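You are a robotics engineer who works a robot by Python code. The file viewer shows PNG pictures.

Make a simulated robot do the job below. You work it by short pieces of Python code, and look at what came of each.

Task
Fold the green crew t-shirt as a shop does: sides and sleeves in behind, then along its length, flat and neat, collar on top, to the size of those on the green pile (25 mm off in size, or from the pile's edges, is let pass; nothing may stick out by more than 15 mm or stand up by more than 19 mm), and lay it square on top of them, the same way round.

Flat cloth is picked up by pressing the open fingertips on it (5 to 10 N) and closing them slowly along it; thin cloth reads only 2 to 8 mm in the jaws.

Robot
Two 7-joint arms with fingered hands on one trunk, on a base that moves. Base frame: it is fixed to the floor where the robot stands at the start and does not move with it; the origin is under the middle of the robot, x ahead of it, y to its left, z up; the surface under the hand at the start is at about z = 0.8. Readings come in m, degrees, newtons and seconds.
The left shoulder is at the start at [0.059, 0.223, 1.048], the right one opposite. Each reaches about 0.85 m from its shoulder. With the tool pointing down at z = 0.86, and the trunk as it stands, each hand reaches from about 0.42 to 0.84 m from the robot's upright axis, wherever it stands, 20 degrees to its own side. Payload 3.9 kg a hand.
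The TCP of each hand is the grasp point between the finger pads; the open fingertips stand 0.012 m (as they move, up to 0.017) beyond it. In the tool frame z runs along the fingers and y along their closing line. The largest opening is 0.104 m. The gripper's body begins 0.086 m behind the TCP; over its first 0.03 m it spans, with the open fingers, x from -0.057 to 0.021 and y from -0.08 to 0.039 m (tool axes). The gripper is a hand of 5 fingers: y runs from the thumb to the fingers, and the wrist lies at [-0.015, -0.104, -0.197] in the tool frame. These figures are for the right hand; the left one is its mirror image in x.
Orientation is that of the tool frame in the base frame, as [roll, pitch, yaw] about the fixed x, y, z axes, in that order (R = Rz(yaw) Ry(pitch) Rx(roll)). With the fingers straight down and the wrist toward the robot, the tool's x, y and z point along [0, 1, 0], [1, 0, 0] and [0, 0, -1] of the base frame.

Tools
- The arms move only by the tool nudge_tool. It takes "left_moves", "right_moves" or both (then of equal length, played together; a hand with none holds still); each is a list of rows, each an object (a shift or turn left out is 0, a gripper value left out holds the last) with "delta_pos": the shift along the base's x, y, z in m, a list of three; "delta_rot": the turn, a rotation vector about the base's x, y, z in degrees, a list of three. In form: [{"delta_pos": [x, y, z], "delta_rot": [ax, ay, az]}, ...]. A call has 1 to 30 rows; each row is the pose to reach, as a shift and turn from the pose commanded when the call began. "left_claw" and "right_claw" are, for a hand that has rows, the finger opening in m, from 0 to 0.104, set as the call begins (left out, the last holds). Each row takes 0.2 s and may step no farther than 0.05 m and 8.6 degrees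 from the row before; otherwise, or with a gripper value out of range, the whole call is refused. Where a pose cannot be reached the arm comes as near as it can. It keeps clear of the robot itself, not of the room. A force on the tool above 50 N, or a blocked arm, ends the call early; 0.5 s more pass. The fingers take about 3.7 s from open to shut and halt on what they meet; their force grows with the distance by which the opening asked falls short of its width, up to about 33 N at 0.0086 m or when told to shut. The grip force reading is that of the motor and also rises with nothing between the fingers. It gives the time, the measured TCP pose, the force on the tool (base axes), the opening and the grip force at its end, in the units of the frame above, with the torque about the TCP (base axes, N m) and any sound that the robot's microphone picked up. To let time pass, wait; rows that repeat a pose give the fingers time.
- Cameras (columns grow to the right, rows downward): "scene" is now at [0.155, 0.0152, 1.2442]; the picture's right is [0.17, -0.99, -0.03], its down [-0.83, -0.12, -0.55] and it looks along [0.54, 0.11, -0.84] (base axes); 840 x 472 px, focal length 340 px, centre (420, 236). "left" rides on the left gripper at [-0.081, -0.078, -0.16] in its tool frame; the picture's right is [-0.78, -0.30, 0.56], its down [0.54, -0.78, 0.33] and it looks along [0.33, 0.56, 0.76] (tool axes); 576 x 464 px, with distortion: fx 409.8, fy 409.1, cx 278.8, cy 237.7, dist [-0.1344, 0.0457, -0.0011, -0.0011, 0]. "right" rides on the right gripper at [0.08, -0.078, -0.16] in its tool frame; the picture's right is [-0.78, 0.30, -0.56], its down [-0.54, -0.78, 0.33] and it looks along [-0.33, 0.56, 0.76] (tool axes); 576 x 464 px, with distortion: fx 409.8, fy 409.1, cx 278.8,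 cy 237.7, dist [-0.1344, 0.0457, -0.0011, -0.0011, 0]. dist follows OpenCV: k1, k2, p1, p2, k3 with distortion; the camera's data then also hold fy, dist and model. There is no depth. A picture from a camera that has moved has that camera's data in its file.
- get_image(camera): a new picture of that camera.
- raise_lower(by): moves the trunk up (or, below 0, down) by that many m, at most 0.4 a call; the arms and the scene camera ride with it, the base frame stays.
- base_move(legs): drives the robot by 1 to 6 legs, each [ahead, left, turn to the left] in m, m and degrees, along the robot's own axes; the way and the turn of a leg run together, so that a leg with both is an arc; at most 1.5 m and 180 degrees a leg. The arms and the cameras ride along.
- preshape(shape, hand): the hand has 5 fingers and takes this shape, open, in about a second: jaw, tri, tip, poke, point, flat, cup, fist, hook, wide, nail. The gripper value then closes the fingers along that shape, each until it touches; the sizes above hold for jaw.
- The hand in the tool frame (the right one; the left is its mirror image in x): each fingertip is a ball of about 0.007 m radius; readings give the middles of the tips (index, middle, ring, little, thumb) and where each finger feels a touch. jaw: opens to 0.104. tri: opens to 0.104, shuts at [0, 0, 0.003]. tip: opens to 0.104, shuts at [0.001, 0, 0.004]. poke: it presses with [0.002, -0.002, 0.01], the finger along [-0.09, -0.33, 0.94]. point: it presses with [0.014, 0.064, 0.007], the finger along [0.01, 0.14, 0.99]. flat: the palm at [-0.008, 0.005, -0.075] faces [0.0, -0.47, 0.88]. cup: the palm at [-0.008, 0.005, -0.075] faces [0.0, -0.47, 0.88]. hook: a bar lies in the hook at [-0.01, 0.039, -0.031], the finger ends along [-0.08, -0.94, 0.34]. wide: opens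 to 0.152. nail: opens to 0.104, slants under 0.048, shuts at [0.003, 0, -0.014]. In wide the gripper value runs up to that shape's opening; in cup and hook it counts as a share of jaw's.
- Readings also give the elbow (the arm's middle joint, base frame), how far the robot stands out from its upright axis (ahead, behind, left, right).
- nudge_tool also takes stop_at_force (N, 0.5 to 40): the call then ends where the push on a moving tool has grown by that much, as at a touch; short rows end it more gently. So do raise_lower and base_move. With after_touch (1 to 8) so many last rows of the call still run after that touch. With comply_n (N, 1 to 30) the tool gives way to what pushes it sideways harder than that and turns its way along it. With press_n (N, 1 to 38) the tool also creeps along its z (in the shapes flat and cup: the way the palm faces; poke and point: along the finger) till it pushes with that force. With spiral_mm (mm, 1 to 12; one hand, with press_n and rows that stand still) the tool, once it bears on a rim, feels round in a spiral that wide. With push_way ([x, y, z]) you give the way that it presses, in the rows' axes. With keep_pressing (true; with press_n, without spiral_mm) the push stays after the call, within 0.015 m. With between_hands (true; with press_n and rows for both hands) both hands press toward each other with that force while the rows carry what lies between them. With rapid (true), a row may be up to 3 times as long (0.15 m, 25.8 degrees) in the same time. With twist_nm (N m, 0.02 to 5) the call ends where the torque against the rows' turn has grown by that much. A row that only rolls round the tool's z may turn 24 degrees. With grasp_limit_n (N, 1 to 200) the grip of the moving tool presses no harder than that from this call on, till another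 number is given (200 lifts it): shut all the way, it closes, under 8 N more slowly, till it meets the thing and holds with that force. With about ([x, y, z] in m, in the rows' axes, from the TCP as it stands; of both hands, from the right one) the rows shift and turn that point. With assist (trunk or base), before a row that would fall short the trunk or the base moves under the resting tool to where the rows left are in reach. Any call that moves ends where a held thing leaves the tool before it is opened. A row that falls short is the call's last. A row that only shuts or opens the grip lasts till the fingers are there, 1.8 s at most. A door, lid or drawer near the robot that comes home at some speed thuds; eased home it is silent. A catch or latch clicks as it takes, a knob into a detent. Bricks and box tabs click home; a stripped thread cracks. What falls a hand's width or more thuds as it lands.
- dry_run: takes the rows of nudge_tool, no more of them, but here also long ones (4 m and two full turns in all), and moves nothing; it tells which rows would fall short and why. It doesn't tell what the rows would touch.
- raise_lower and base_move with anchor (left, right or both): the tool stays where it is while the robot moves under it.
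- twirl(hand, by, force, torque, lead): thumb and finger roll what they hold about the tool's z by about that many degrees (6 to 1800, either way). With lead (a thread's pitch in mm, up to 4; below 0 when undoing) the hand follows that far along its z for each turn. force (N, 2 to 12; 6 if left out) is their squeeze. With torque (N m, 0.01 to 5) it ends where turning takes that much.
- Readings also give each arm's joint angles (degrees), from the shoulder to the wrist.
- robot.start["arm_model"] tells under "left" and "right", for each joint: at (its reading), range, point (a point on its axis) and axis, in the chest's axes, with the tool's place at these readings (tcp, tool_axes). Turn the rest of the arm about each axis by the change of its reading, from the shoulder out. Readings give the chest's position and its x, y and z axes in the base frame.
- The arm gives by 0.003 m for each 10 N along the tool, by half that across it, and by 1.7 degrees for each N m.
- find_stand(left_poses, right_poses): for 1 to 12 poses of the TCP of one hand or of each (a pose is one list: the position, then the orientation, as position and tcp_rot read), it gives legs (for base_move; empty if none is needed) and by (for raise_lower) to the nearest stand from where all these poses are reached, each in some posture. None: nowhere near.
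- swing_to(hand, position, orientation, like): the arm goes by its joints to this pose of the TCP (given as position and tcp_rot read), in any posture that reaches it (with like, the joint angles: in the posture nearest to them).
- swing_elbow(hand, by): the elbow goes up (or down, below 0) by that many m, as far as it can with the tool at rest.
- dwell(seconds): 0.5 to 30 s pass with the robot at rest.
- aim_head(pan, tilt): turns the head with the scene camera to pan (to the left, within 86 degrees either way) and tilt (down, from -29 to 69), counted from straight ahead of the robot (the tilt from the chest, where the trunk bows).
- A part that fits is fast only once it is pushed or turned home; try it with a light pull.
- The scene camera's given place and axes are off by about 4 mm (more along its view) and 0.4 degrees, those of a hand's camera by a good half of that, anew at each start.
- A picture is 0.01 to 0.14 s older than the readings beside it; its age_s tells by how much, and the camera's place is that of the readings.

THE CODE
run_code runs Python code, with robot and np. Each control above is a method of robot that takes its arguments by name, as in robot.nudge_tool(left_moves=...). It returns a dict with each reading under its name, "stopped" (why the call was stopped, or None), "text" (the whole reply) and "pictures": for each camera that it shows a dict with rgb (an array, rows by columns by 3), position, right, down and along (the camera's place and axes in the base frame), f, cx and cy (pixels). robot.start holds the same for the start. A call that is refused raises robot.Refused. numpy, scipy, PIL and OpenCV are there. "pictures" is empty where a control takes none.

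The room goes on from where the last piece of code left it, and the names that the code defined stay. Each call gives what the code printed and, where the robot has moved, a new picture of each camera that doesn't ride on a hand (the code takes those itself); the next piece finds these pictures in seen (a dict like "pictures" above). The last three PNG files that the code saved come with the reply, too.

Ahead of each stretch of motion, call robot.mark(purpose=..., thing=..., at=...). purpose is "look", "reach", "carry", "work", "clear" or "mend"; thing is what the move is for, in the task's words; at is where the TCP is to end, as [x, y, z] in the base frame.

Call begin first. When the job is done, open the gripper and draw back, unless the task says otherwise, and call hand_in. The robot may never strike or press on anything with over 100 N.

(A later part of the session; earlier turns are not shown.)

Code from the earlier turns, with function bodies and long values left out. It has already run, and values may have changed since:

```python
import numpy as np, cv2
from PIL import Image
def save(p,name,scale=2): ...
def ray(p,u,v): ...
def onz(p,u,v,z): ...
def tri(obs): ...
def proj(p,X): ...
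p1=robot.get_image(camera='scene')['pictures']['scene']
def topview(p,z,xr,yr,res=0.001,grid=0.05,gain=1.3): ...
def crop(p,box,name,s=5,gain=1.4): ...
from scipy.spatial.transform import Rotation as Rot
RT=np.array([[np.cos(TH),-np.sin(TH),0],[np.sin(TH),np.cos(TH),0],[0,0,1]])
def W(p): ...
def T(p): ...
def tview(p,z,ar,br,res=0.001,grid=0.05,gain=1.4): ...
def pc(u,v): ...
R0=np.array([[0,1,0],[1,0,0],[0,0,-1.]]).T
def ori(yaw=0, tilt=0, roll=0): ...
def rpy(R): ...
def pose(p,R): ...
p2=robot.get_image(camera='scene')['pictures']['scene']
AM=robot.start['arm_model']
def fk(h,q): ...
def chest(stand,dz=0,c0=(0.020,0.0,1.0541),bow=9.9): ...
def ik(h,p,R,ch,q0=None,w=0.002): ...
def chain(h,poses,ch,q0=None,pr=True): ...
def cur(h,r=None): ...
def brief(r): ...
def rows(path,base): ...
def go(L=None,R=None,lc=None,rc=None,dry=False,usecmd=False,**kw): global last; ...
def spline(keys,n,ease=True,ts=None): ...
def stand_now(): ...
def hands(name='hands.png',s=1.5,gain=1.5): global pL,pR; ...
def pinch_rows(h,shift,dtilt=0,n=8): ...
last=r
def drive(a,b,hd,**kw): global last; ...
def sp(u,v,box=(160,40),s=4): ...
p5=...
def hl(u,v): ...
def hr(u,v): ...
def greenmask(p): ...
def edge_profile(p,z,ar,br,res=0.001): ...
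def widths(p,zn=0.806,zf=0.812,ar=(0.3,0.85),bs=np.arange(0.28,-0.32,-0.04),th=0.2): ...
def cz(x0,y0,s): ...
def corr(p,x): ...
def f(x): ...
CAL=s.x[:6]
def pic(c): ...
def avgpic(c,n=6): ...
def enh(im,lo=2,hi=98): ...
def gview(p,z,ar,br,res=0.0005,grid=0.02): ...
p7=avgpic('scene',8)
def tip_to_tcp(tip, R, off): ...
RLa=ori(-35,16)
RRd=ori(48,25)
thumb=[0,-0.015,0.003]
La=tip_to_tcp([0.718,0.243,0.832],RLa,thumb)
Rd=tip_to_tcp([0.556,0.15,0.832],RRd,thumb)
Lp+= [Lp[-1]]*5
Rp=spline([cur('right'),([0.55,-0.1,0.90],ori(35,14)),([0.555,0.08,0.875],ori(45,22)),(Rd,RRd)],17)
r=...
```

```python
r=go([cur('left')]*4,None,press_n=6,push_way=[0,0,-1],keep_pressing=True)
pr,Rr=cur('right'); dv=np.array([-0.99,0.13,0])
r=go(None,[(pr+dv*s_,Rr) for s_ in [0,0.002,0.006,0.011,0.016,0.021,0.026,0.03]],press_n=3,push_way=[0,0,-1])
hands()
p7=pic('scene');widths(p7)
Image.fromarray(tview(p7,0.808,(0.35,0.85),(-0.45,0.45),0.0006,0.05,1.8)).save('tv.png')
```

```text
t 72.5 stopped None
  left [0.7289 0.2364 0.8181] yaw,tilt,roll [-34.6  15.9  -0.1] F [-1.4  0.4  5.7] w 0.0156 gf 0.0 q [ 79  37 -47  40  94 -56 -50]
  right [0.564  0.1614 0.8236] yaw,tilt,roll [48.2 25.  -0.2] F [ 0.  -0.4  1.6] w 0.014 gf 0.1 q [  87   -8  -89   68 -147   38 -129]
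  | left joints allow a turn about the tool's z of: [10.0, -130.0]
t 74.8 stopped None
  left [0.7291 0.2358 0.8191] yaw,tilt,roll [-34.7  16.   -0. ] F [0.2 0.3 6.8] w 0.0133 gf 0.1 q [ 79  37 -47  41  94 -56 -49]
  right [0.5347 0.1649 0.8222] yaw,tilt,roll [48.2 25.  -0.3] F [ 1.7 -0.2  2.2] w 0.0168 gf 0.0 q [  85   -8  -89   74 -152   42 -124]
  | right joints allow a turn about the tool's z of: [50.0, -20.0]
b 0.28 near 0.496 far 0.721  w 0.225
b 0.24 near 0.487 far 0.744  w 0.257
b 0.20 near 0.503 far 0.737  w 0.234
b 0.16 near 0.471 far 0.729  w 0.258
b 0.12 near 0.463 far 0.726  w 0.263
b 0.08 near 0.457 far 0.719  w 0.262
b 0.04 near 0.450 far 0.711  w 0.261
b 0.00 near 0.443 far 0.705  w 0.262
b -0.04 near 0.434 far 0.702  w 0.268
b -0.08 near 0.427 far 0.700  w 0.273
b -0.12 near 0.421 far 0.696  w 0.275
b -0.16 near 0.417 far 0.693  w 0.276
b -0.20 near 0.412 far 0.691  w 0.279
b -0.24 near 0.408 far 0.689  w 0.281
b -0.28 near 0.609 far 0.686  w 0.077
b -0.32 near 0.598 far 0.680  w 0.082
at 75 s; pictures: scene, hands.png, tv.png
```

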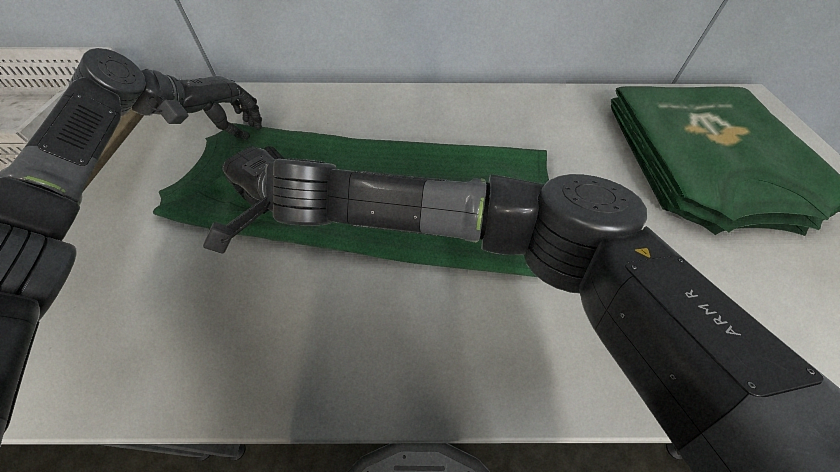

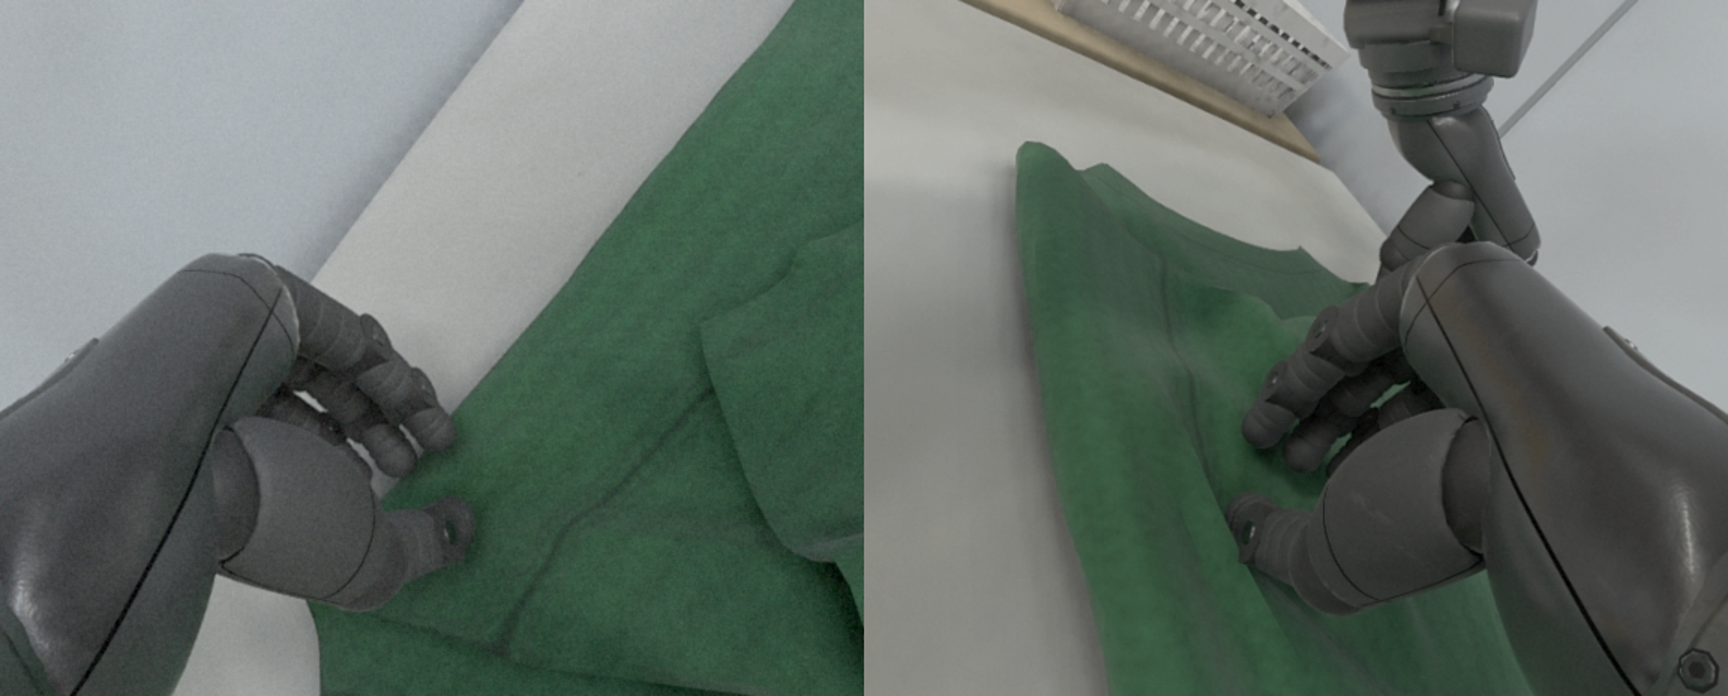

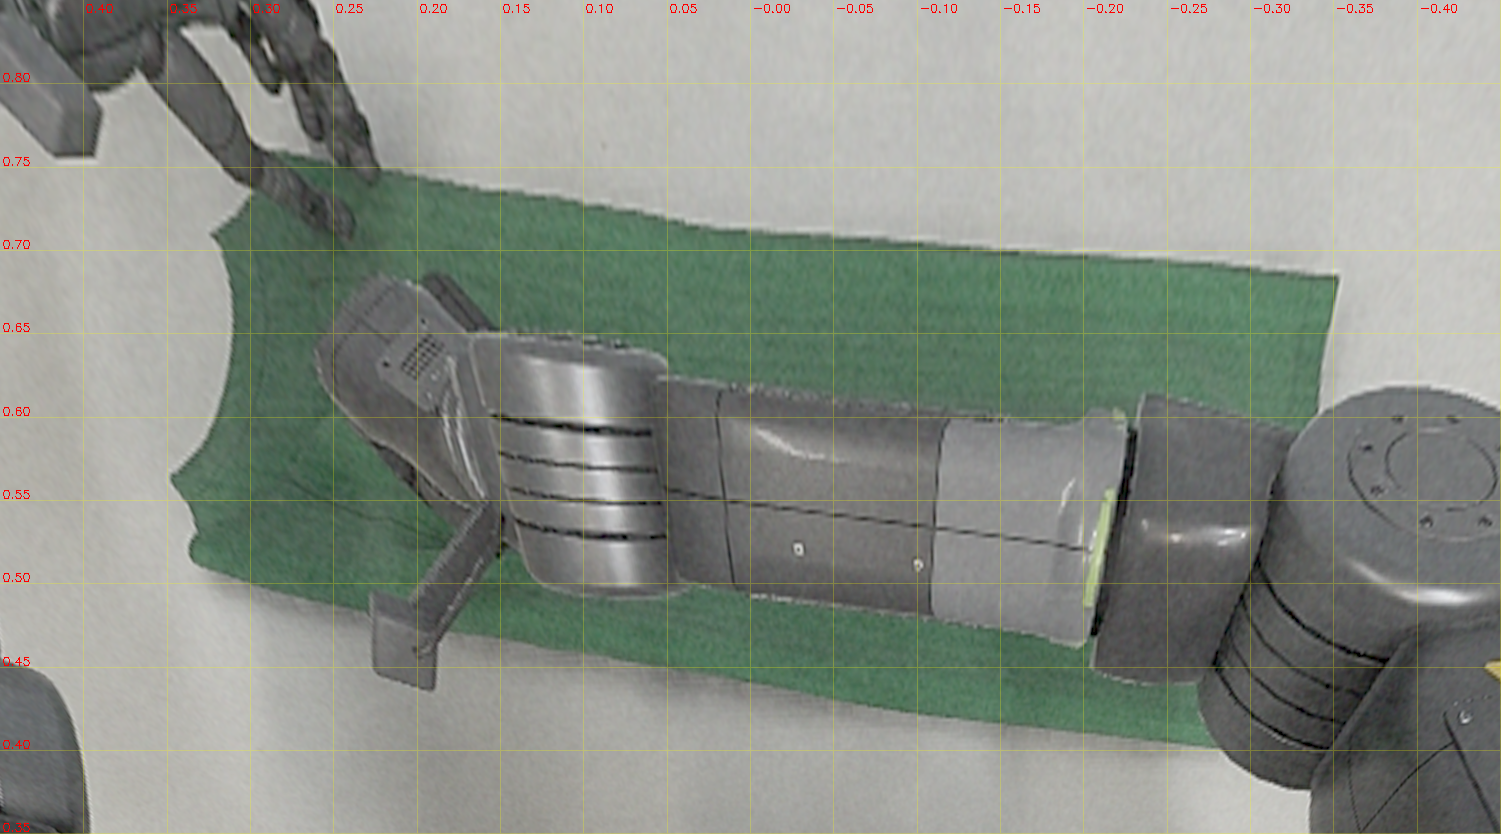

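```python
pr,Rr=cur('right')
r=go(None,[(pr+dv*s_,Rr) for s_ in [0.003,0.008,0.013,0.018,0.023,0.028,0.031]],press_n=2.5,push_way=[0,0,-1])
hands()
p7=pic('scene');widths(p7)
Image.fromarray(tview(p7,0.808,(0.35,0.85),(-0.45,0.45),0.0006,0.05,1.8)).save('tv.png')
```

```text
t 76.8 stopped None
  left [0.7288 0.2357 0.8145] yaw,tilt,roll [-34.7  16.   -0.1] F [-0.9 -0.5  4.3] w 0.0105 gf 1.8 q [ 78  37 -47  41  94 -56 -50]
  right [0.5036 0.1686 0.8229] yaw,tilt,roll [48.2 25.  -0.2] F [0.7 0.1 0.8] w 0.0172 gf 1.0 q [  84   -7  -89   81 -156   48 -120]
  | right joints allow a turn about the tool's z of: [50.0, -30.0]
b 0.28 near 0.492 far 0.722  w 0.230
b 0.24 near 0.479 far 0.709  w 0.230
b 0.20 near 0.469 far 0.732  w 0.263
b 0.16 near 0.458 far 0.726  w 0.268
b 0.12 near 0.606 far 0.722  w 0.116
b 0.08 near 0.601 far 0.714  w 0.113
b 0.04 near 0.436 far 0.707  w 0.271
b 0.00 near 0.430 far 0.703  w 0.273
b -0.04 near 0.426 far 0.701  w 0.275
b -0.08 near 0.422 far 0.698  w 0.276
b -0.12 near 0.419 far 0.697  w 0.278
b -0.16 near 0.416 far 0.693  w 0.277
b -0.20 near 0.412 far 0.691  w 0.279
b -0.24 near 0.407 far 0.689  w 0.282
b -0.28 near 0.587 far 0.686  w 0.099
b -0.32 near 0.577 far 0.680  w 0.103
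at 77 s; pictures: scene, hands.png, tv.png
```

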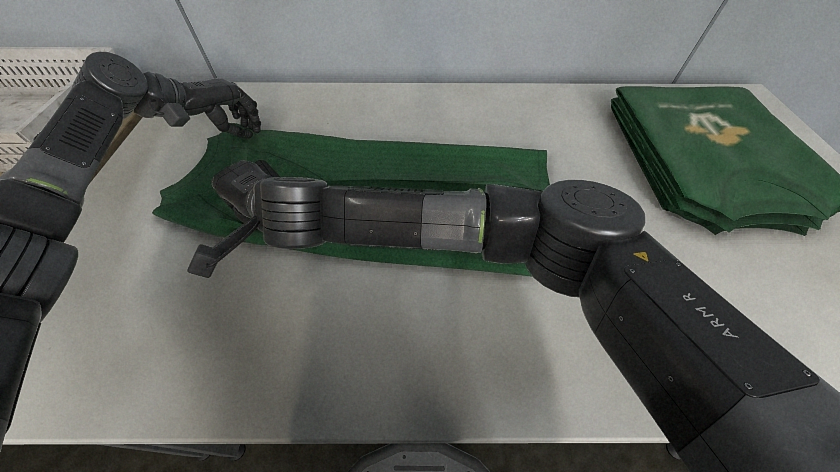

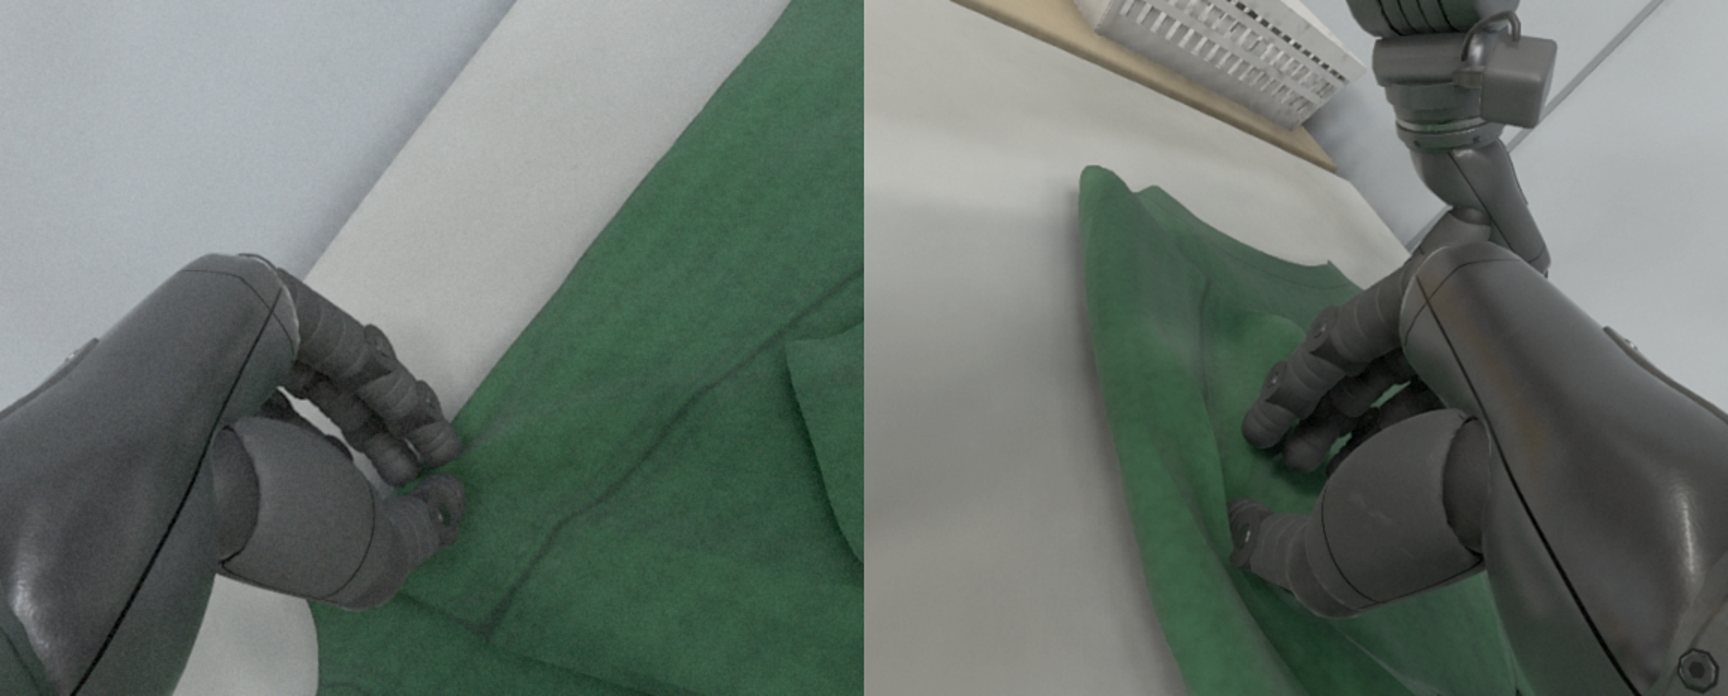

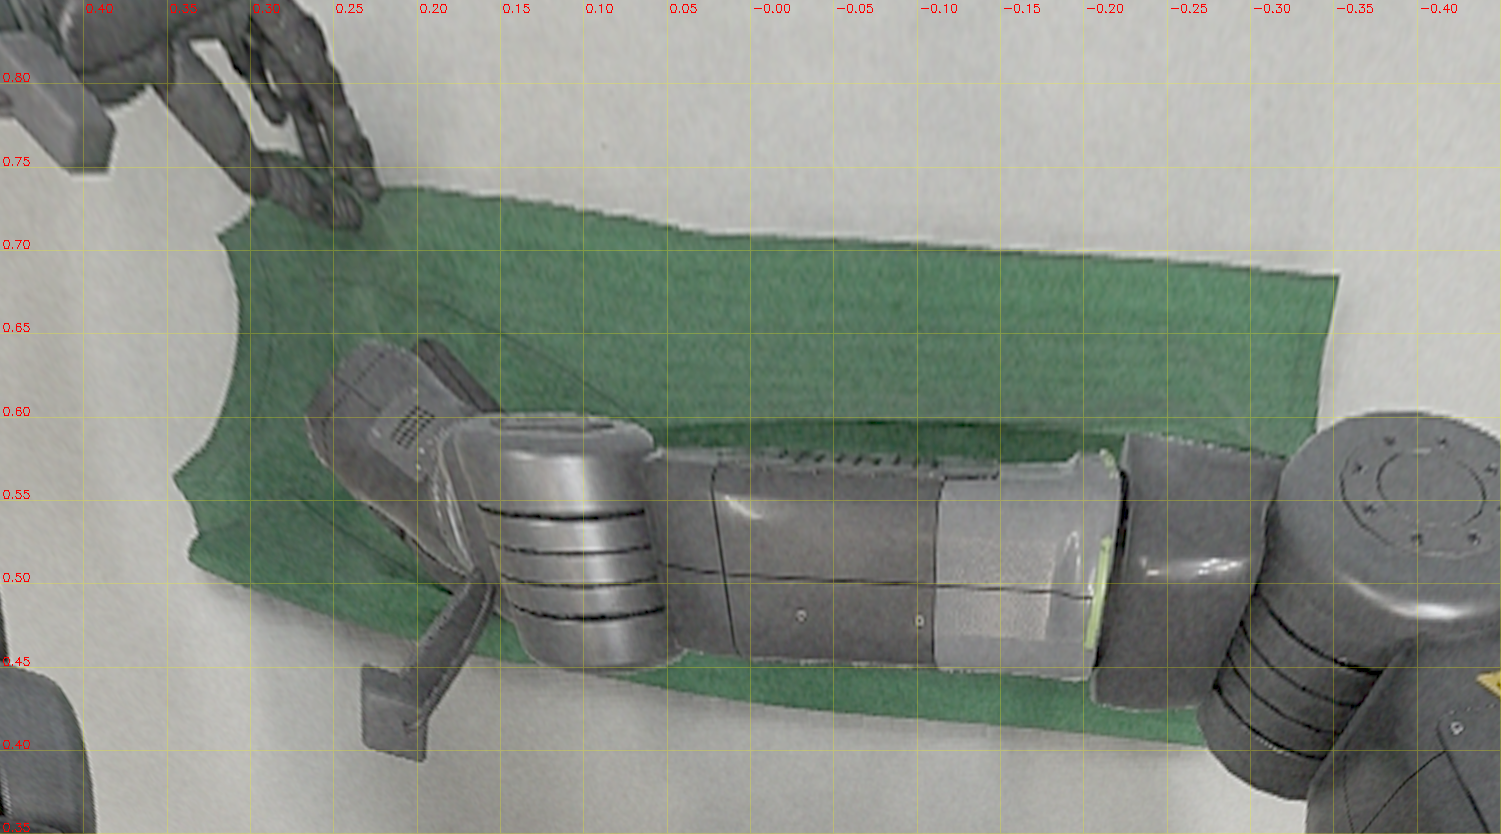

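```python
pr,Rr=cur('right')
R2=ori(52,25)
Rd2=tip_to_tcp([0.555,0.255,0.835],R2,thumb)
Rp=spline([(pr,Rr),(pr+[0.003,0.006,0.022],Rr),(0.5*(pr+Rd2)+[0,0,0.018],R2),(Rd2,R2)],7)
d=go(None,Rp+[(Rd2-[0,0,0.02],R2)],dry=True)
ch=chest(stand_now())
chain('right',[(Rd2,R2)],ch,last['right_joint angles'])
```

```text
right hand would fall short: row 6, 7, 8 (row 6: joint 2 at its end (1 is at the shoulder); short by 0.012 m and 0.0 degrees; no clear posture reaches the last pose from here; it does with the base 0.071 m ahead and 0.071 to the left; with assist the robot looks for a place from which the rows are in reach)
right fingertips at the last pose, as now bent (base frame): [[0.505, 0.381, 0.826], [0.52, 0.374, 0.826], [0.533, 0.365, 0.83], [0.545, 0.355, 0.842], [0.496, 0.353, 0.814]]
right [0.563 0.265 0.844] err 26.7mm 4.3deg [  89  -22  -90   49 -139   27 -136] elbow [ 0.34 -0.2   0.99]
at 77 s; pictures: scene
```

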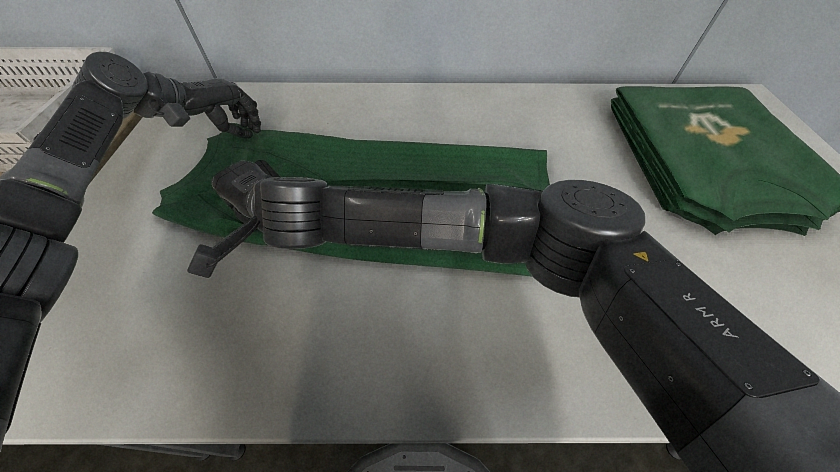

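```python
pr,Rr=cur('right')
r=go(None,spline([(pr,Rr),(pr+[0.004,0,0.02],Rr),(pr+[0.03,0.0,0.045],ori(60,25))],4))
hands()
p7=pic('scene');widths(p7)
Image.fromarray(tview(p7,0.808,(0.35,0.85),(-0.45,0.45),0.0006,0.05,1.8)).save('tv.png')
for yw,tl in [(75,25),(80,32)]:
    R2=ori(yw,tl); Rd2=tip_to_tcp([0.55,0.25,0.835],R2,thumb)
    go(None,spline([cur('right'),(Rd2,R2)],5)+[(Rd2-[0,0,0.02],R2),(Rd2+[-0.035,0.005,-0.02],R2)],dry=True)
```

```text
t 77.9 stopped stopped in row 3 (right hand): the held thing left the tool; the commanded pose is now the measured one
  left [0.7288 0.2354 0.8149] yaw,tilt,roll [-34.6  16.1  -0.1] F [-0.7 -0.3  6. ] w 0.0086 gf 0.5 q [ 78  37 -47  41  94 -56 -50]
  right [0.5221 0.169  0.8661] yaw,tilt,roll [55.  24.8 -0.3] F [-0.1 -0.3  0.2] w 0.0152 gf 0.1 q [  92   -6  -88   77 -139   39 -133]
  | right joints allow a turn about the tool's z of: [60.0, -20.0]
  | stopped in row 3 (right hand): the held thing left the tool; the commanded pose is now the measured one
b 0.28 near 0.492 far 0.618  w 0.126
b 0.24 near 0.479 far 0.579  w 0.100
b 0.20 near 0.469 far 0.530  w 0.061
b 0.16 near 0.459 far 0.571  w 0.112
b 0.12 near 0.453 far 0.559  w 0.106
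b 0.08 near 0.444 far 0.554  w 0.110
b 0.04 near 0.437 far 0.564  w 0.127
b 0.00 near 0.430 far 0.557  w 0.127
b -0.04 near 0.425 far 0.551  w 0.126
b -0.08 near 0.422 far 0.546  w 0.124
b -0.12 near 0.419 far 0.540  w 0.121
b -0.16 near 0.416 far 0.535  w 0.119
b -0.20 near 0.412 far 0.523  w 0.111
b -0.24 near 0.407 far 0.607  w 0.200
b -0.28 near 0.403 far 0.489  w 0.086
b -0.32 near 0.402 far 0.434  w 0.032
right hand would fall short: row 3, 4, 5, 6, 7 (row 3: joint 7 at its end (1 is at the shoulder); short by 0.005 m and 1.0 degrees; the last pose is in reach with the trunk moved by -0.1 m; with assist the robot looks for a place from which the rows are in reach)
right fingertips at the last pose, as now bent (base frame): [[0.454, 0.373, 0.826], [0.471, 0.373, 0.827], [0.488, 0.37, 0.83], [0.503, 0.365, 0.842], [0.458, 0.346, 0.815]]
right hand would fall short: row 4, 5, 6, 7 (row 4: joint 2, 5 at its end (1 is at the shoulder); short by 0.013 m and 3.0 degrees; the last pose is in reach with the trunk moved by -0.1 m; with assist the robot looks for a place from which the rows are in reach)
right fingertips at the last pose, as now bent (base frame): [[0.452, 0.371, 0.83], [0.469, 0.372, 0.83], [0.486, 0.37, 0.833], [0.501, 0.366, 0.845], [0.458, 0.346, 0.815]]
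at 78 s; pictures: scene, hands.png, tv.png
```

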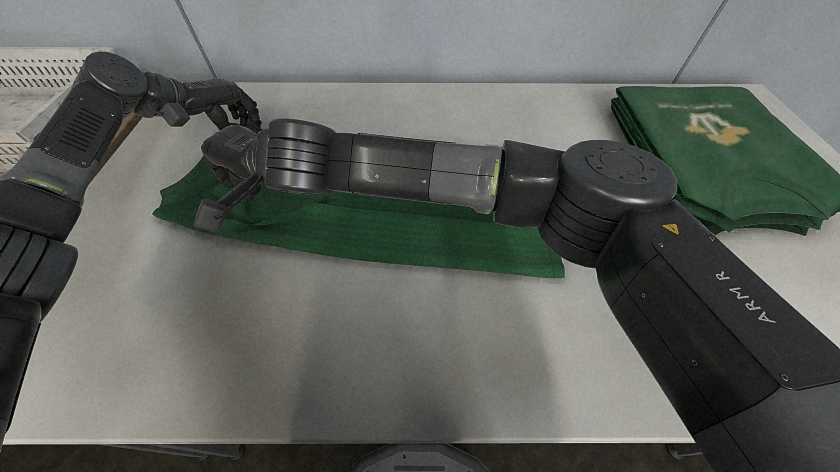

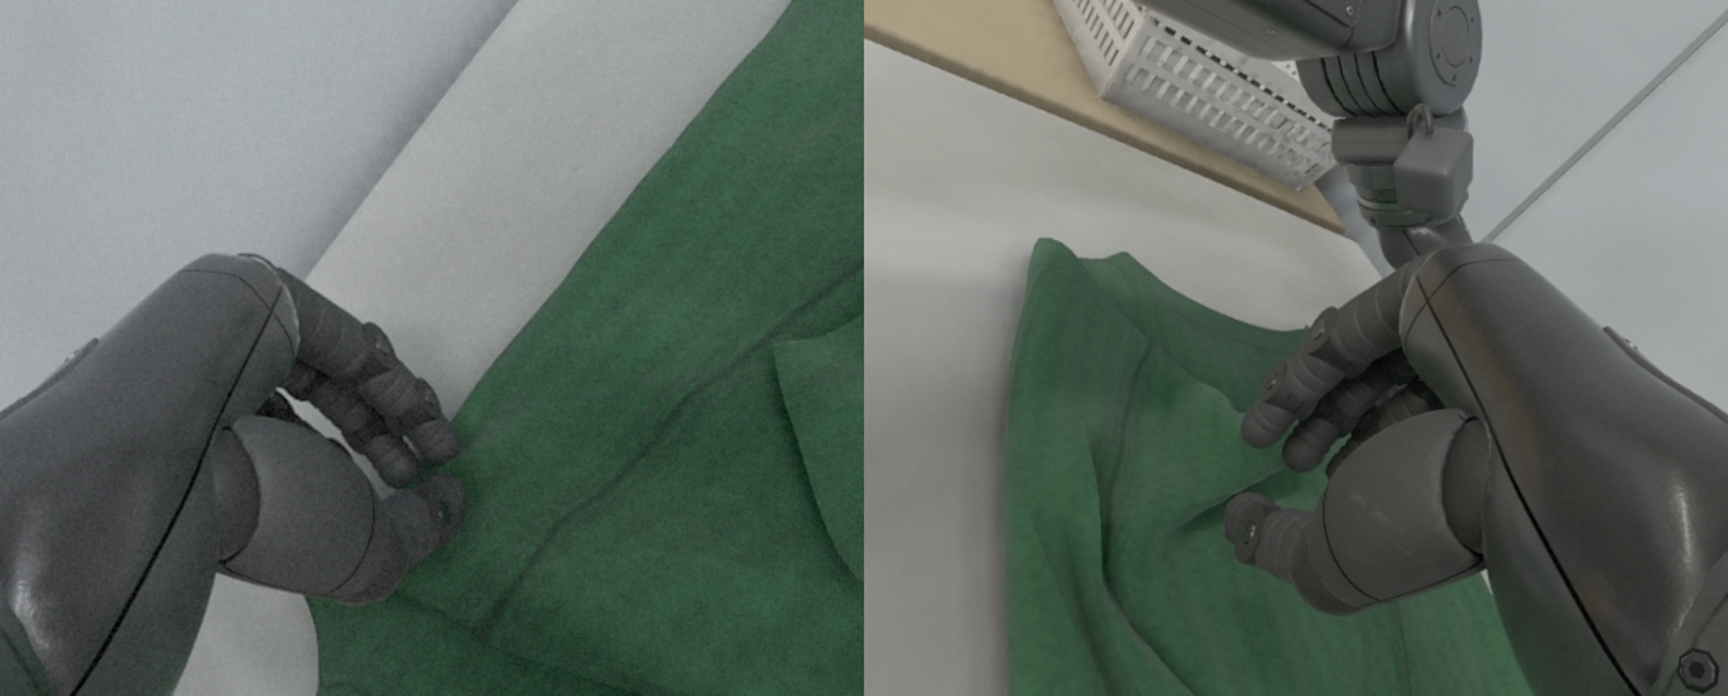

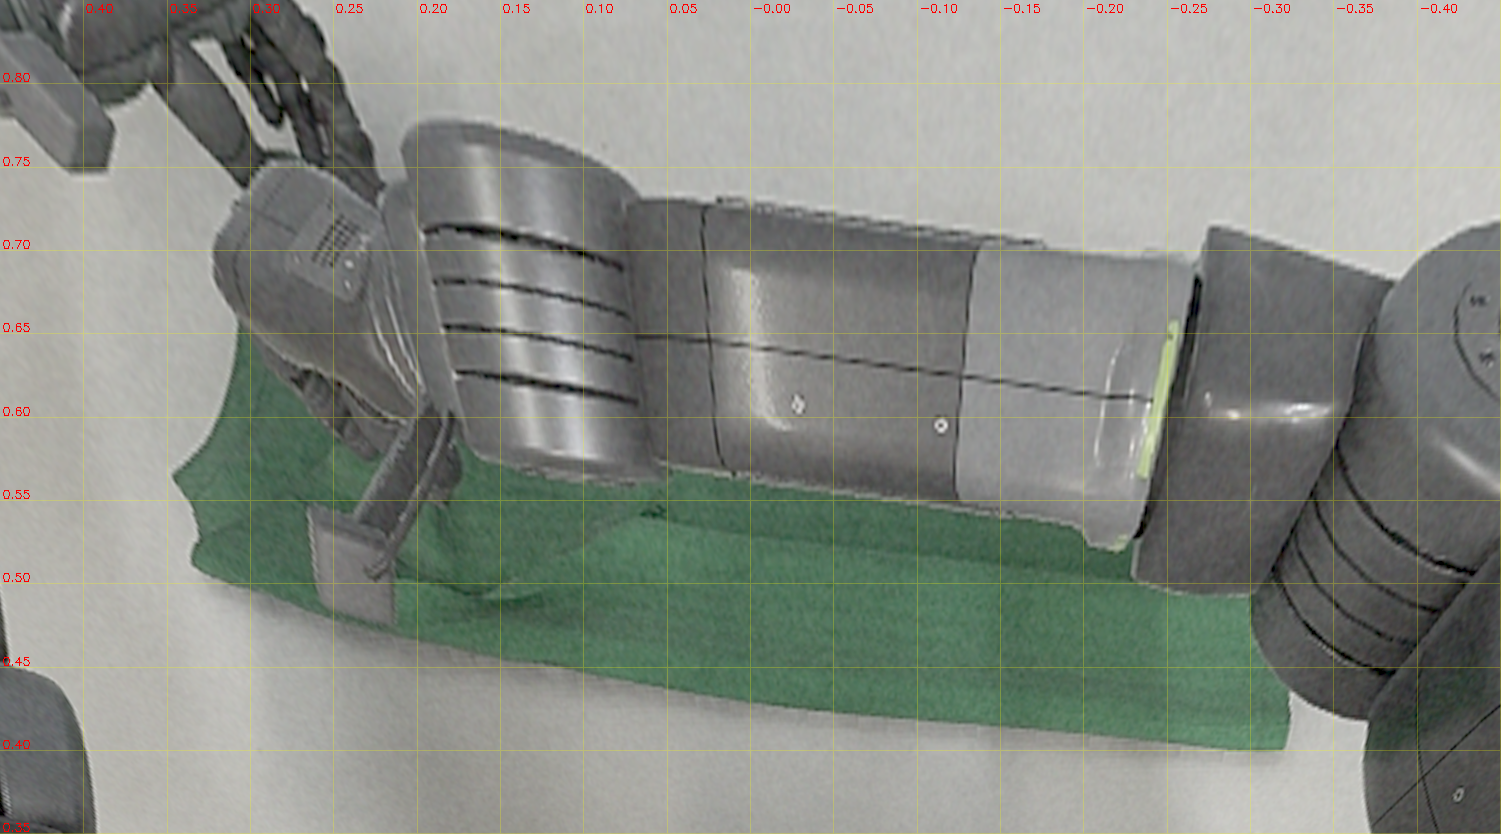

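```python
p5c=corr(p5,CAL);p2c=corr(p2,CAL)
for n,(u,v) in {'R foot':(655,399),'R foot edge':(647,399),'L foot':(248,400),'L2 foot':(220,402)}.items(): print(n,T(onz(p5c,u,v,0.01)))
print('R foot p2',T(onz(p2c,655,308,0.01)),T(onz(p2c,648,308,0.01)))
for z in (0.1,0.25):
    print(z,[np.round(onz(p2c,u,v,z)[:2],3).tolist() for u,v in [(425,346),(470,363),(500,395),(519,443),(340,390),(318,441)]])
crop(p5,(600,310,840,430),'c1.png',5,2.0)
crop(p1,(440,180,640,340),'c2.png',5,2.0)
```

```text
R foot [ 0.2472 -0.9003  0.01  ]
R foot edge [ 0.247  -0.8736  0.01  ]
L foot [0.2319 0.453  0.01  ]
L2 foot [0.225  0.5435 0.01  ]
R foot p2 [ 0.2577 -0.9034  0.01  ] [ 0.2621 -0.8786  0.01  ]
0.1 [[0.271, -0.013], [0.222, -0.153], [0.133, -0.239], [0.009, -0.283], [0.141, 0.243], [0.007, 0.291]]
0.25 [[0.254, -0.011], [0.212, -0.132], [0.134, -0.207], [0.027, -0.245], [0.141, 0.211], [0.025, 0.253]]
at 78 s; pictures: c1.png, c2.png
```

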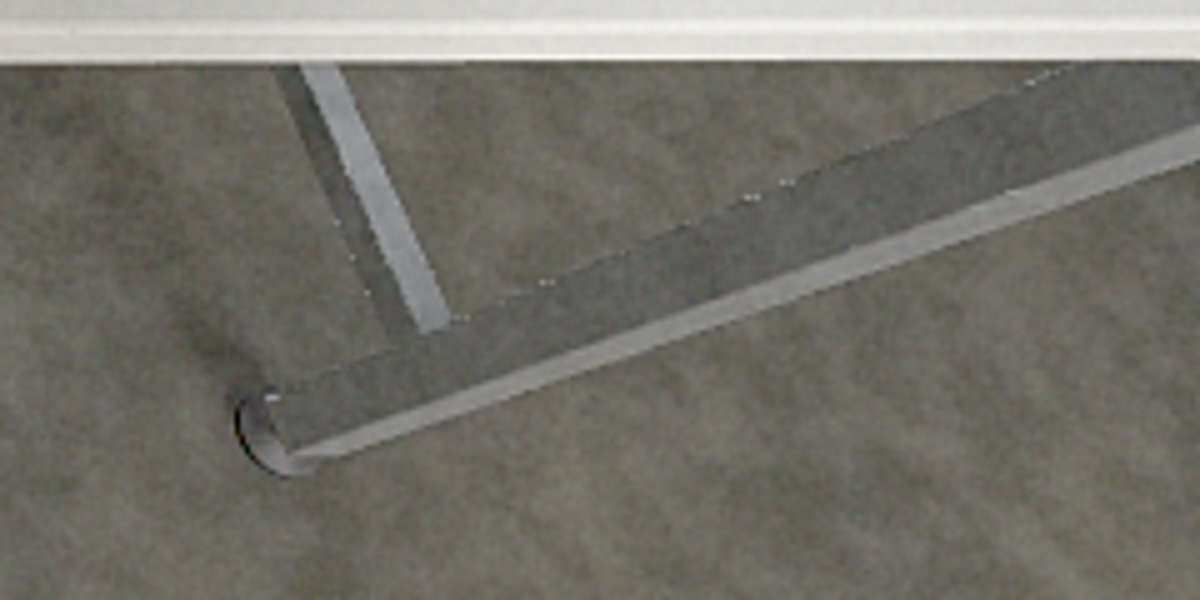

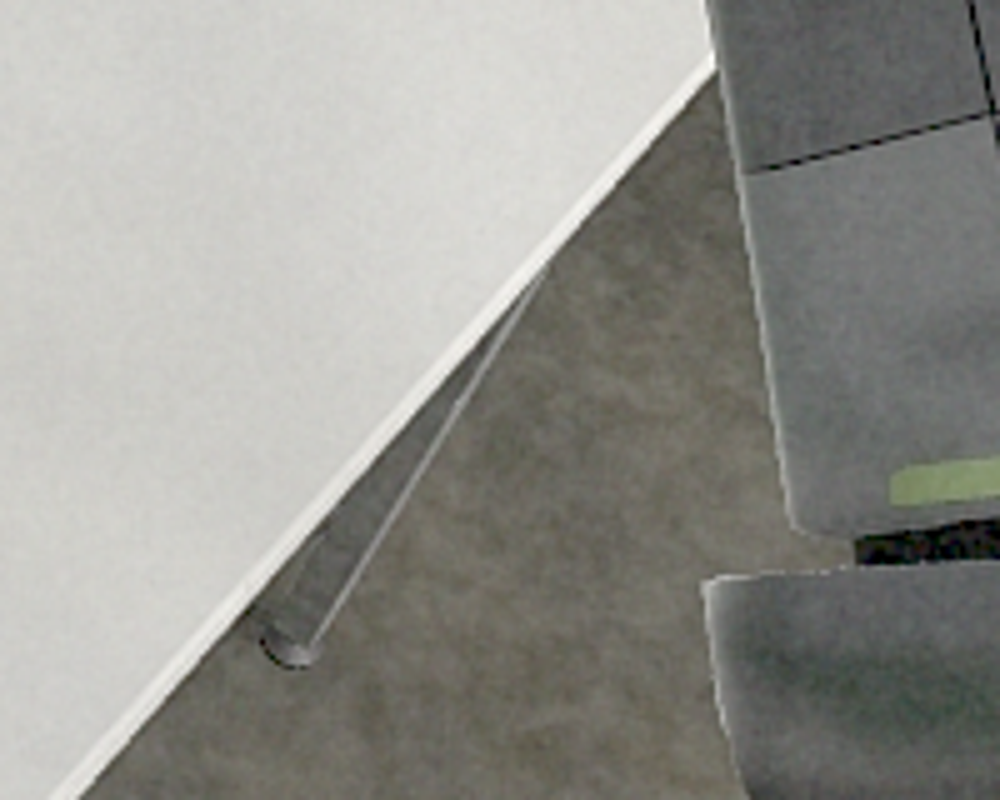

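```python
RG={h:np.array(AM[h]['range'],float) for h in AM}
def margin(h,q): 
    m=np.minimum(q-RG[h][:,0],RG[h][:,1]-q); m=m.copy(); m[3]=min(q[3]-15,144-q[3]); return m.min()
def evalstand(st,Lposes,Rposes,qL,qR,dz=0,pr=False):
    ch=chest(st,dz); out=[]
    for h,P,q in (('left',Lposes,qL),('right',Rposes,qR)):
        e=0;m=99
        for p,R in P:
            q,ep,er,el=ik(h,p,R,ch,q,w=0.004); e=max(e,ep+3*er); m=min(m,margin(h,q))
            if pr: print('   ',h,np.round(p,3),round(ep,1),round(er,1),np.round(q).astype(int),np.round(el,2))
        out+=[round(e,1),round(m)]
    return out
qL0=[85,45,-62,90,55,-80,45]; qR0=[90,40,-75,95,-120,70,-130]
def hp(b,z,tl,toe=8):
    ac=0.546+(b+0.30)*0.135
    return ([ac-0.117,b+0.013,z],ori(83-toe,tl)),([ac+0.117,b-0.013,z],ori(83+toe,tl))
for seq,name in (([(-0.30,0.815,0),(-0.15,0.96,-5),(-0.02,1.09,-10)],'first'),([(-0.02,1.09,-10),(0.1,0.97,-20),(0.235,0.845,-30)],'second')):
    Ls=[hp(*s_)[0] for s_ in seq];Rs=[hp(*s_)[1] for s_ in seq]
    print(name)
    for hd in (35,50,65):
        for a in (0.04,):
            for b in ((-0.60,-0.52,-0.44) if name=='first' else (-0.35,-0.25,-0.15)):
                print((a,b,hd),evalstand((a,b,hd),Ls,Rs,qL0,qR0))
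```

```text
first
(0.04, -0.6, 35) [np.float64(0.3), 1, np.float64(227.2), 1]
(0.04, -0.52, 35) [np.float64(0.1), 1, np.float64(187.2), 1]
(0.04, -0.44, 35) [np.float64(0.1), 1, np.float64(159.1), 1]
(0.04, -0.6, 50) [np.float64(41.5), -8, np.float64(183.5), 1]
(0.04, -0.52, 50) [np.float64(9.4), -7, np.float64(151.2), 1]
(0.04, -0.44, 50) [np.float64(17.0), 1, np.float64(129.8), 1]
(0.04, -0.6, 65) [np.float64(90.7), -2, np.float64(149.7), 1]
(0.04, -0.52, 65) [np.float64(61.8), 1, np.float64(125.3), 1]
(0.04, -0.44, 65) [np.float64(86.6), 1, np.float64(90.7), 1]
second
(0.04, -0.35, 35) [np.float64(25.2), -8, np.float64(267.3), 1]
(0.04, -0.25, 35) [np.float64(0.1), 1, np.float64(207.5), 1]
(0.04, -0.15, 35) [np.float64(0.1), 1, np.float64(164.9), 1]
(0.04, -0.35, 50) [np.float64(77.1), -8, np.float64(217.1), 1]
(0.04, -0.25, 50) [np.float64(29.9), -8, np.float64(166.5), 1]
(0.04, -0.15, 50) [np.float64(29.8), 1, np.float64(133.0), 1]
(0.04, -0.35, 65) [np.float64(131.3), -2, np.float64(176.2), 1]
(0.04, -0.25, 65) [np.float64(88.1), 1, np.float64(135.7), 1]
(0.04, -0.15, 65) [np.float64(88.6), 1, np.float64(125.6), 1]
at 78 s; pictures: none, as the robot has not moved
```

```python
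qR1=[85,35,-62,85,55,-70,0]
seq1=[(-0.30,0.815,0),(-0.15,0.96,-5),(-0.02,1.09,-10)]; seq2=[(-0.02,1.09,-10),(0.1,0.97,-20),(0.235,0.845,-30)]
for seq,name in ((seq1,'first'),(seq2,'second')):
    Ls=[hp(*s_)[0] for s_ in seq];Rs=[hp(*s_)[1] for s_ in seq]
    print(name)
    for hd in (20,35,50):
        for b in ((-0.55,-0.45,-0.35) if name=='first' else (-0.25,-0.15,-0.05)):
            print((0.04,b,hd),[float(x) for x in evalstand((0.04,b,hd),Ls,Rs,qL0,qR1)])
evalstand((0.04,-0.45,35),[hp(*s_)[0] for s_ in seq1],[hp(*s_)[1] for s_ in seq1],qL0,qR1,pr=True)
evalstand((0.04,-0.1,35),[hp(*s_)[0] for s_ in seq2],[hp(*s_)[1] for s_ in seq2],qL0,qR1,pr=True)
```

```text
first
(0.04, -0.55, 20) [0.1, 1.0, 222.7, -8.0]
(0.04, -0.45, 20) [0.1, 1.0, 156.0, -8.0]
(0.04, -0.35, 20) [0.1, 1.0, 100.1, -8.0]
(0.04, -0.55, 35) [0.1, 1.0, 168.0, -8.0]
(0.04, -0.45, 35) [0.1, 1.0, 105.2, -8.0]
(0.04, -0.35, 35) [16.5, 1.0, 51.0, -8.0]
(0.04, -0.55, 50) [20.7, -7.0, 116.7, -8.0]
(0.04, -0.45, 50) [9.7, 1.0, 57.1, -8.0]
(0.04, -0.35, 50) [85.1, 1.0, 4.8, -6.0]
second
(0.04, -0.25, 20) [0.1, 1.0, 230.7, -8.0]
(0.04, -0.15, 20) [0.1, 1.0, 161.1, -8.0]
(0.04, -0.05, 20) [0.1, 1.0, 101.1, -8.0]
(0.04, -0.25, 35) [0.1, 1.0, 173.2, -8.0]
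(0.04, -0.15, 35) [0.1, 1.0, 106.8, -8.0]
(0.04, -0.05, 35) [22.5, 1.0, 48.2, -8.0]
(0.04, -0.25, 50) [29.9, -8.0, 118.9, -8.0]
(0.04, -0.15, 50) [29.8, 1.0, 55.0, -8.0]
(0.04, -0.05, 50) [80.5, 1.0, 0.5, 1.0]
    left [ 0.429 -0.287  0.815] 0.0 0.0 [  99   -9  -96   95   66 -114  141] [ 0.26 -0.11  1.04]
    left [ 0.449 -0.137  0.96 ] 0.0 0.0 [ 112   12  -84   92   73 -113  113] [ 0.19 -0.01  1.12]
    left [ 0.467 -0.007  1.09 ] 0.0 0.0 [ 123   15  -81   61   75 -111   80] [ 0.16 -0.01  1.18]
    right [ 0.663 -0.313  0.815] 0.0 0.0 [ 71  47 -51  83  86 -72 -31] [ 0.52 -0.67  0.95]
    right [ 0.683 -0.163  0.96 ] 0.1 0.0 [101  14 -57  38  82 -85 -35] [ 0.52 -0.47  1.07]
    right [ 0.701 -0.033  1.09 ] 53.9 17.1 [118  -6 -56   7  77 -74 -40] [ 0.43 -0.38  1.16]
    left [ 0.467 -0.007  1.09 ] 0.0 0.0 [ 138  -20  -85   59  101 -114  116] [0.23 0.14 1.24]
    left [0.483 0.113 0.97 ] 0.0 0.0 [ 121    0  -92   76   96 -100  115] [0.22 0.27 1.17]
    left [0.501 0.248 0.845] 0.0 0.0 [106  12 -98  67  91 -87  94] [0.2  0.34 1.08]
    right [ 0.701 -0.033  1.09 ] 0.0 0.0 [ 110   37  -48   53   84 -111  -36] [ 0.54 -0.25  1.11]
    right [0.717 0.087 0.97 ] 0.1 0.0 [105  17 -58  31  75 -99 -42] [ 0.52 -0.13  1.09]
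    right [0.735 0.222 0.845] 39.1 12.5 [100  -4 -64   7  69 -76 -46] [ 0.46 -0.03  1.06]
at 78 s; pictures: none, as the robot has not moved
```

```python
def pair(c,yaw,z,tl,half=0.117,toeL=12,toeR=4):
    n=np.array([np.sin(np.radians(yaw)),-np.cos(np.radians(yaw))])  # toward the right hand
    Rt=lambda y:RT@Rot.from_euler('z',yaw,degrees=True).as_matrix()@Rot.from_euler('y',-tl,degrees=True).as_matrix()@Rot.from_euler('z',y,degrees=True).as_matrix()@R0
    return (np.r_[np.array(c)-half*n,z],Rt(-toeL)),(np.r_[np.array(c)+half*n,z],Rt(toeR))
seq=[pair((0.546,-0.30),83,0.815,0),pair((0.53,-0.30),80,0.96,0),pair((0.51,-0.29),78,1.10,0),pair((0.535,-0.16),78,0.98,-8),pair((0.56,-0.04),78,0.85,-12)]
Ls=[s_[0] for s_ in seq];Rs=[s_[1] for s_ in seq]
for hd in (25,33,41):
    for b in (-0.46,-0.41,-0.36):
        print((0.05,b,hd),[float(x) for x in evalstand((0.05,b,hd),Ls,Rs,qL0,qR1)])
evalstand((0.05,-0.41,33),Ls,Rs,qL0,qR1,pr=True)
```

```text
(0.05, -0.46, 25) [0.1, 1.0, 66.6, -8.0]
(0.05, -0.41, 25) [0.1, 1.0, 34.7, -8.0]
(0.05, -0.36, 25) [0.1, 1.0, 5.3, -7.0]
(0.05, -0.46, 33) [0.1, 1.0, 37.5, -8.0]
(0.05, -0.41, 33) [0.1, 1.0, 6.2, -7.0]
(0.05, -0.36, 33) [0.1, 1.0, 0.1, 15.0]
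(0.05, -0.46, 41) [0.1, 1.0, 9.0, -7.0]
(0.05, -0.41, 41) [0.1, 1.0, 0.1, 15.0]
(0.05, -0.36, 41) [27.2, 1.0, 0.1, 15.0]
    left [ 0.43  -0.286  0.815] 0.0 0.0 [ 100  -12  -97   97   69 -114  144] [ 0.29 -0.09  1.05]
    left [ 0.415 -0.28   0.96 ] 0.0 0.0 [ 123   -8  -88  100   88 -114  138] [ 0.26 -0.09  1.17]
    left [ 0.396 -0.266  1.1  ] 0.0 0.0 [ 143   -2  -84   92  103 -114  123] [ 0.19 -0.09  1.27]
    left [ 0.421 -0.136  0.98 ] 0.0 0.0 [128  18 -95 105  90 -99 117] [0.17 0.03 1.19]
    left [ 0.446 -0.016  0.85 ] 0.0 0.0 [ 114   30 -106   99   75  -83  104] [0.14 0.09 1.11]
    right [ 0.662 -0.314  0.815] 0.0 0.0 [ 70  52 -52  90  87 -69 -26] [ 0.52 -0.67  0.95]
    right [ 0.645 -0.32   0.96 ] 0.0 0.0 [ 85  52 -48  93  91 -84 -14] [ 0.53 -0.66  1.01]
    right [ 0.624 -0.314  1.1  ] 0.0 0.0 [105  44 -48  83  94 -99  -6] [ 0.54 -0.62  1.08]
    right [ 0.649 -0.184  0.98 ] 0.0 0.0 [ 99  26 -59  66  82 -89 -11] [ 0.54 -0.51  1.05]
    right [ 0.674 -0.064  0.85 ] 3.2 1.0 [ 99  -7 -63   8  78 -72 -36] [ 0.46 -0.34  1.05]
at 78 s; pictures: none, as the robot has not moved
```

```python
robot.mark(purpose="mend",thing="green crew t-shirt, slide the near shoulder corner out",at=[float(x) for x in W([0.565,0.27,0.817])])
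pl,Rl=cur('left')
Ls0=(np.array([0.5815,0.267,0.836]),ori(15,-5))
Lp=spline([(pl,Rl),(pl+[-0.005,0,0.025],Rl),([0.67,0.255,0.865],ori(-10,5)),Ls0],12)
Rp=spline([cur('right'),([0.53,0.05,0.94],ori(52,15)),([0.54,-0.20,0.98],ori(40,10))],12)
d=go(Lp,Rp,dry=True)
if 'every row' in d['text']:
    r=go(Lp[:2],Rp[:2]) if False else None
    r=go(Lp,Rp,0.055,0.03)
    hands()
    p7=avgpic('scene',4);widths(p7)
    Image.fromarray(gview(avgpic('left',4),0.807,(0.46,0.74),(0.10,0.38),0.0004)).save('tv.png')
```

```text
every row is in reach
left fingertips at the last pose, as now bent (base frame): [[0.532, 0.371, 0.827], [0.525, 0.386, 0.827], [0.513, 0.399, 0.831], [0.51, 0.413, 0.843], [0.514, 0.368, 0.832]]
right fingertips at the last pose, as now bent (base frame): [[0.572, -0.081, 0.978], [0.586, -0.091, 0.979], [0.599, -0.103, 0.983], [0.611, -0.112, 0.995], [0.559, -0.107, 0.974]]
t 81.0 stopped None
  left [0.5805 0.2678 0.8324] yaw,tilt,roll [15.  -5.1 -0. ] F [-0.1  0.2 -0.2] w 0.055 gf 0.1 q [ 77  60 -60  92  57 -77  44]
  right [ 0.54   -0.2008  0.98  ] yaw,tilt,roll [39.9 10.   0.3] F [-0.  -0.2  0.3] w 0.03 gf 0.1 q [ 107   45  -79  107 -100   60 -153]
  | left joints allow a turn about the tool's z of: [110.0, -120.0]
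  | right joints allow a turn about the tool's z of: [340.0, -10.0]
b 0.28 near 0.492 far 0.751  w 0.259
b 0.24 near 0.478 far 0.738  w 0.260
b 0.20 near 0.468 far 0.733  w 0.265
b 0.16 near 0.459 far 0.726  w 0.267
b 0.12 near 0.453 far 0.723  w 0.270
b 0.08 near 0.444 far 0.715  w 0.271
b 0.04 near 0.437 far 0.707  w 0.270
b 0.00 near 0.430 far 0.703  w 0.273
b -0.04 near 0.426 far 0.701  w 0.275
b -0.08 near 0.422 far 0.698  w 0.276
b -0.12 near 0.419 far 0.696  w 0.277
b -0.16 near 0.416 far 0.693  w 0.277
b -0.20 near 0.412 far 0.691  w 0.279
b -0.24 near 0.408 far 0.689  w 0.281
b -0.28 near 0.403 far 0.686  w 0.283
b -0.32 near 0.403 far 0.681  w 0.278
at 81 s; pictures: scene, hands.png, tv.png
```

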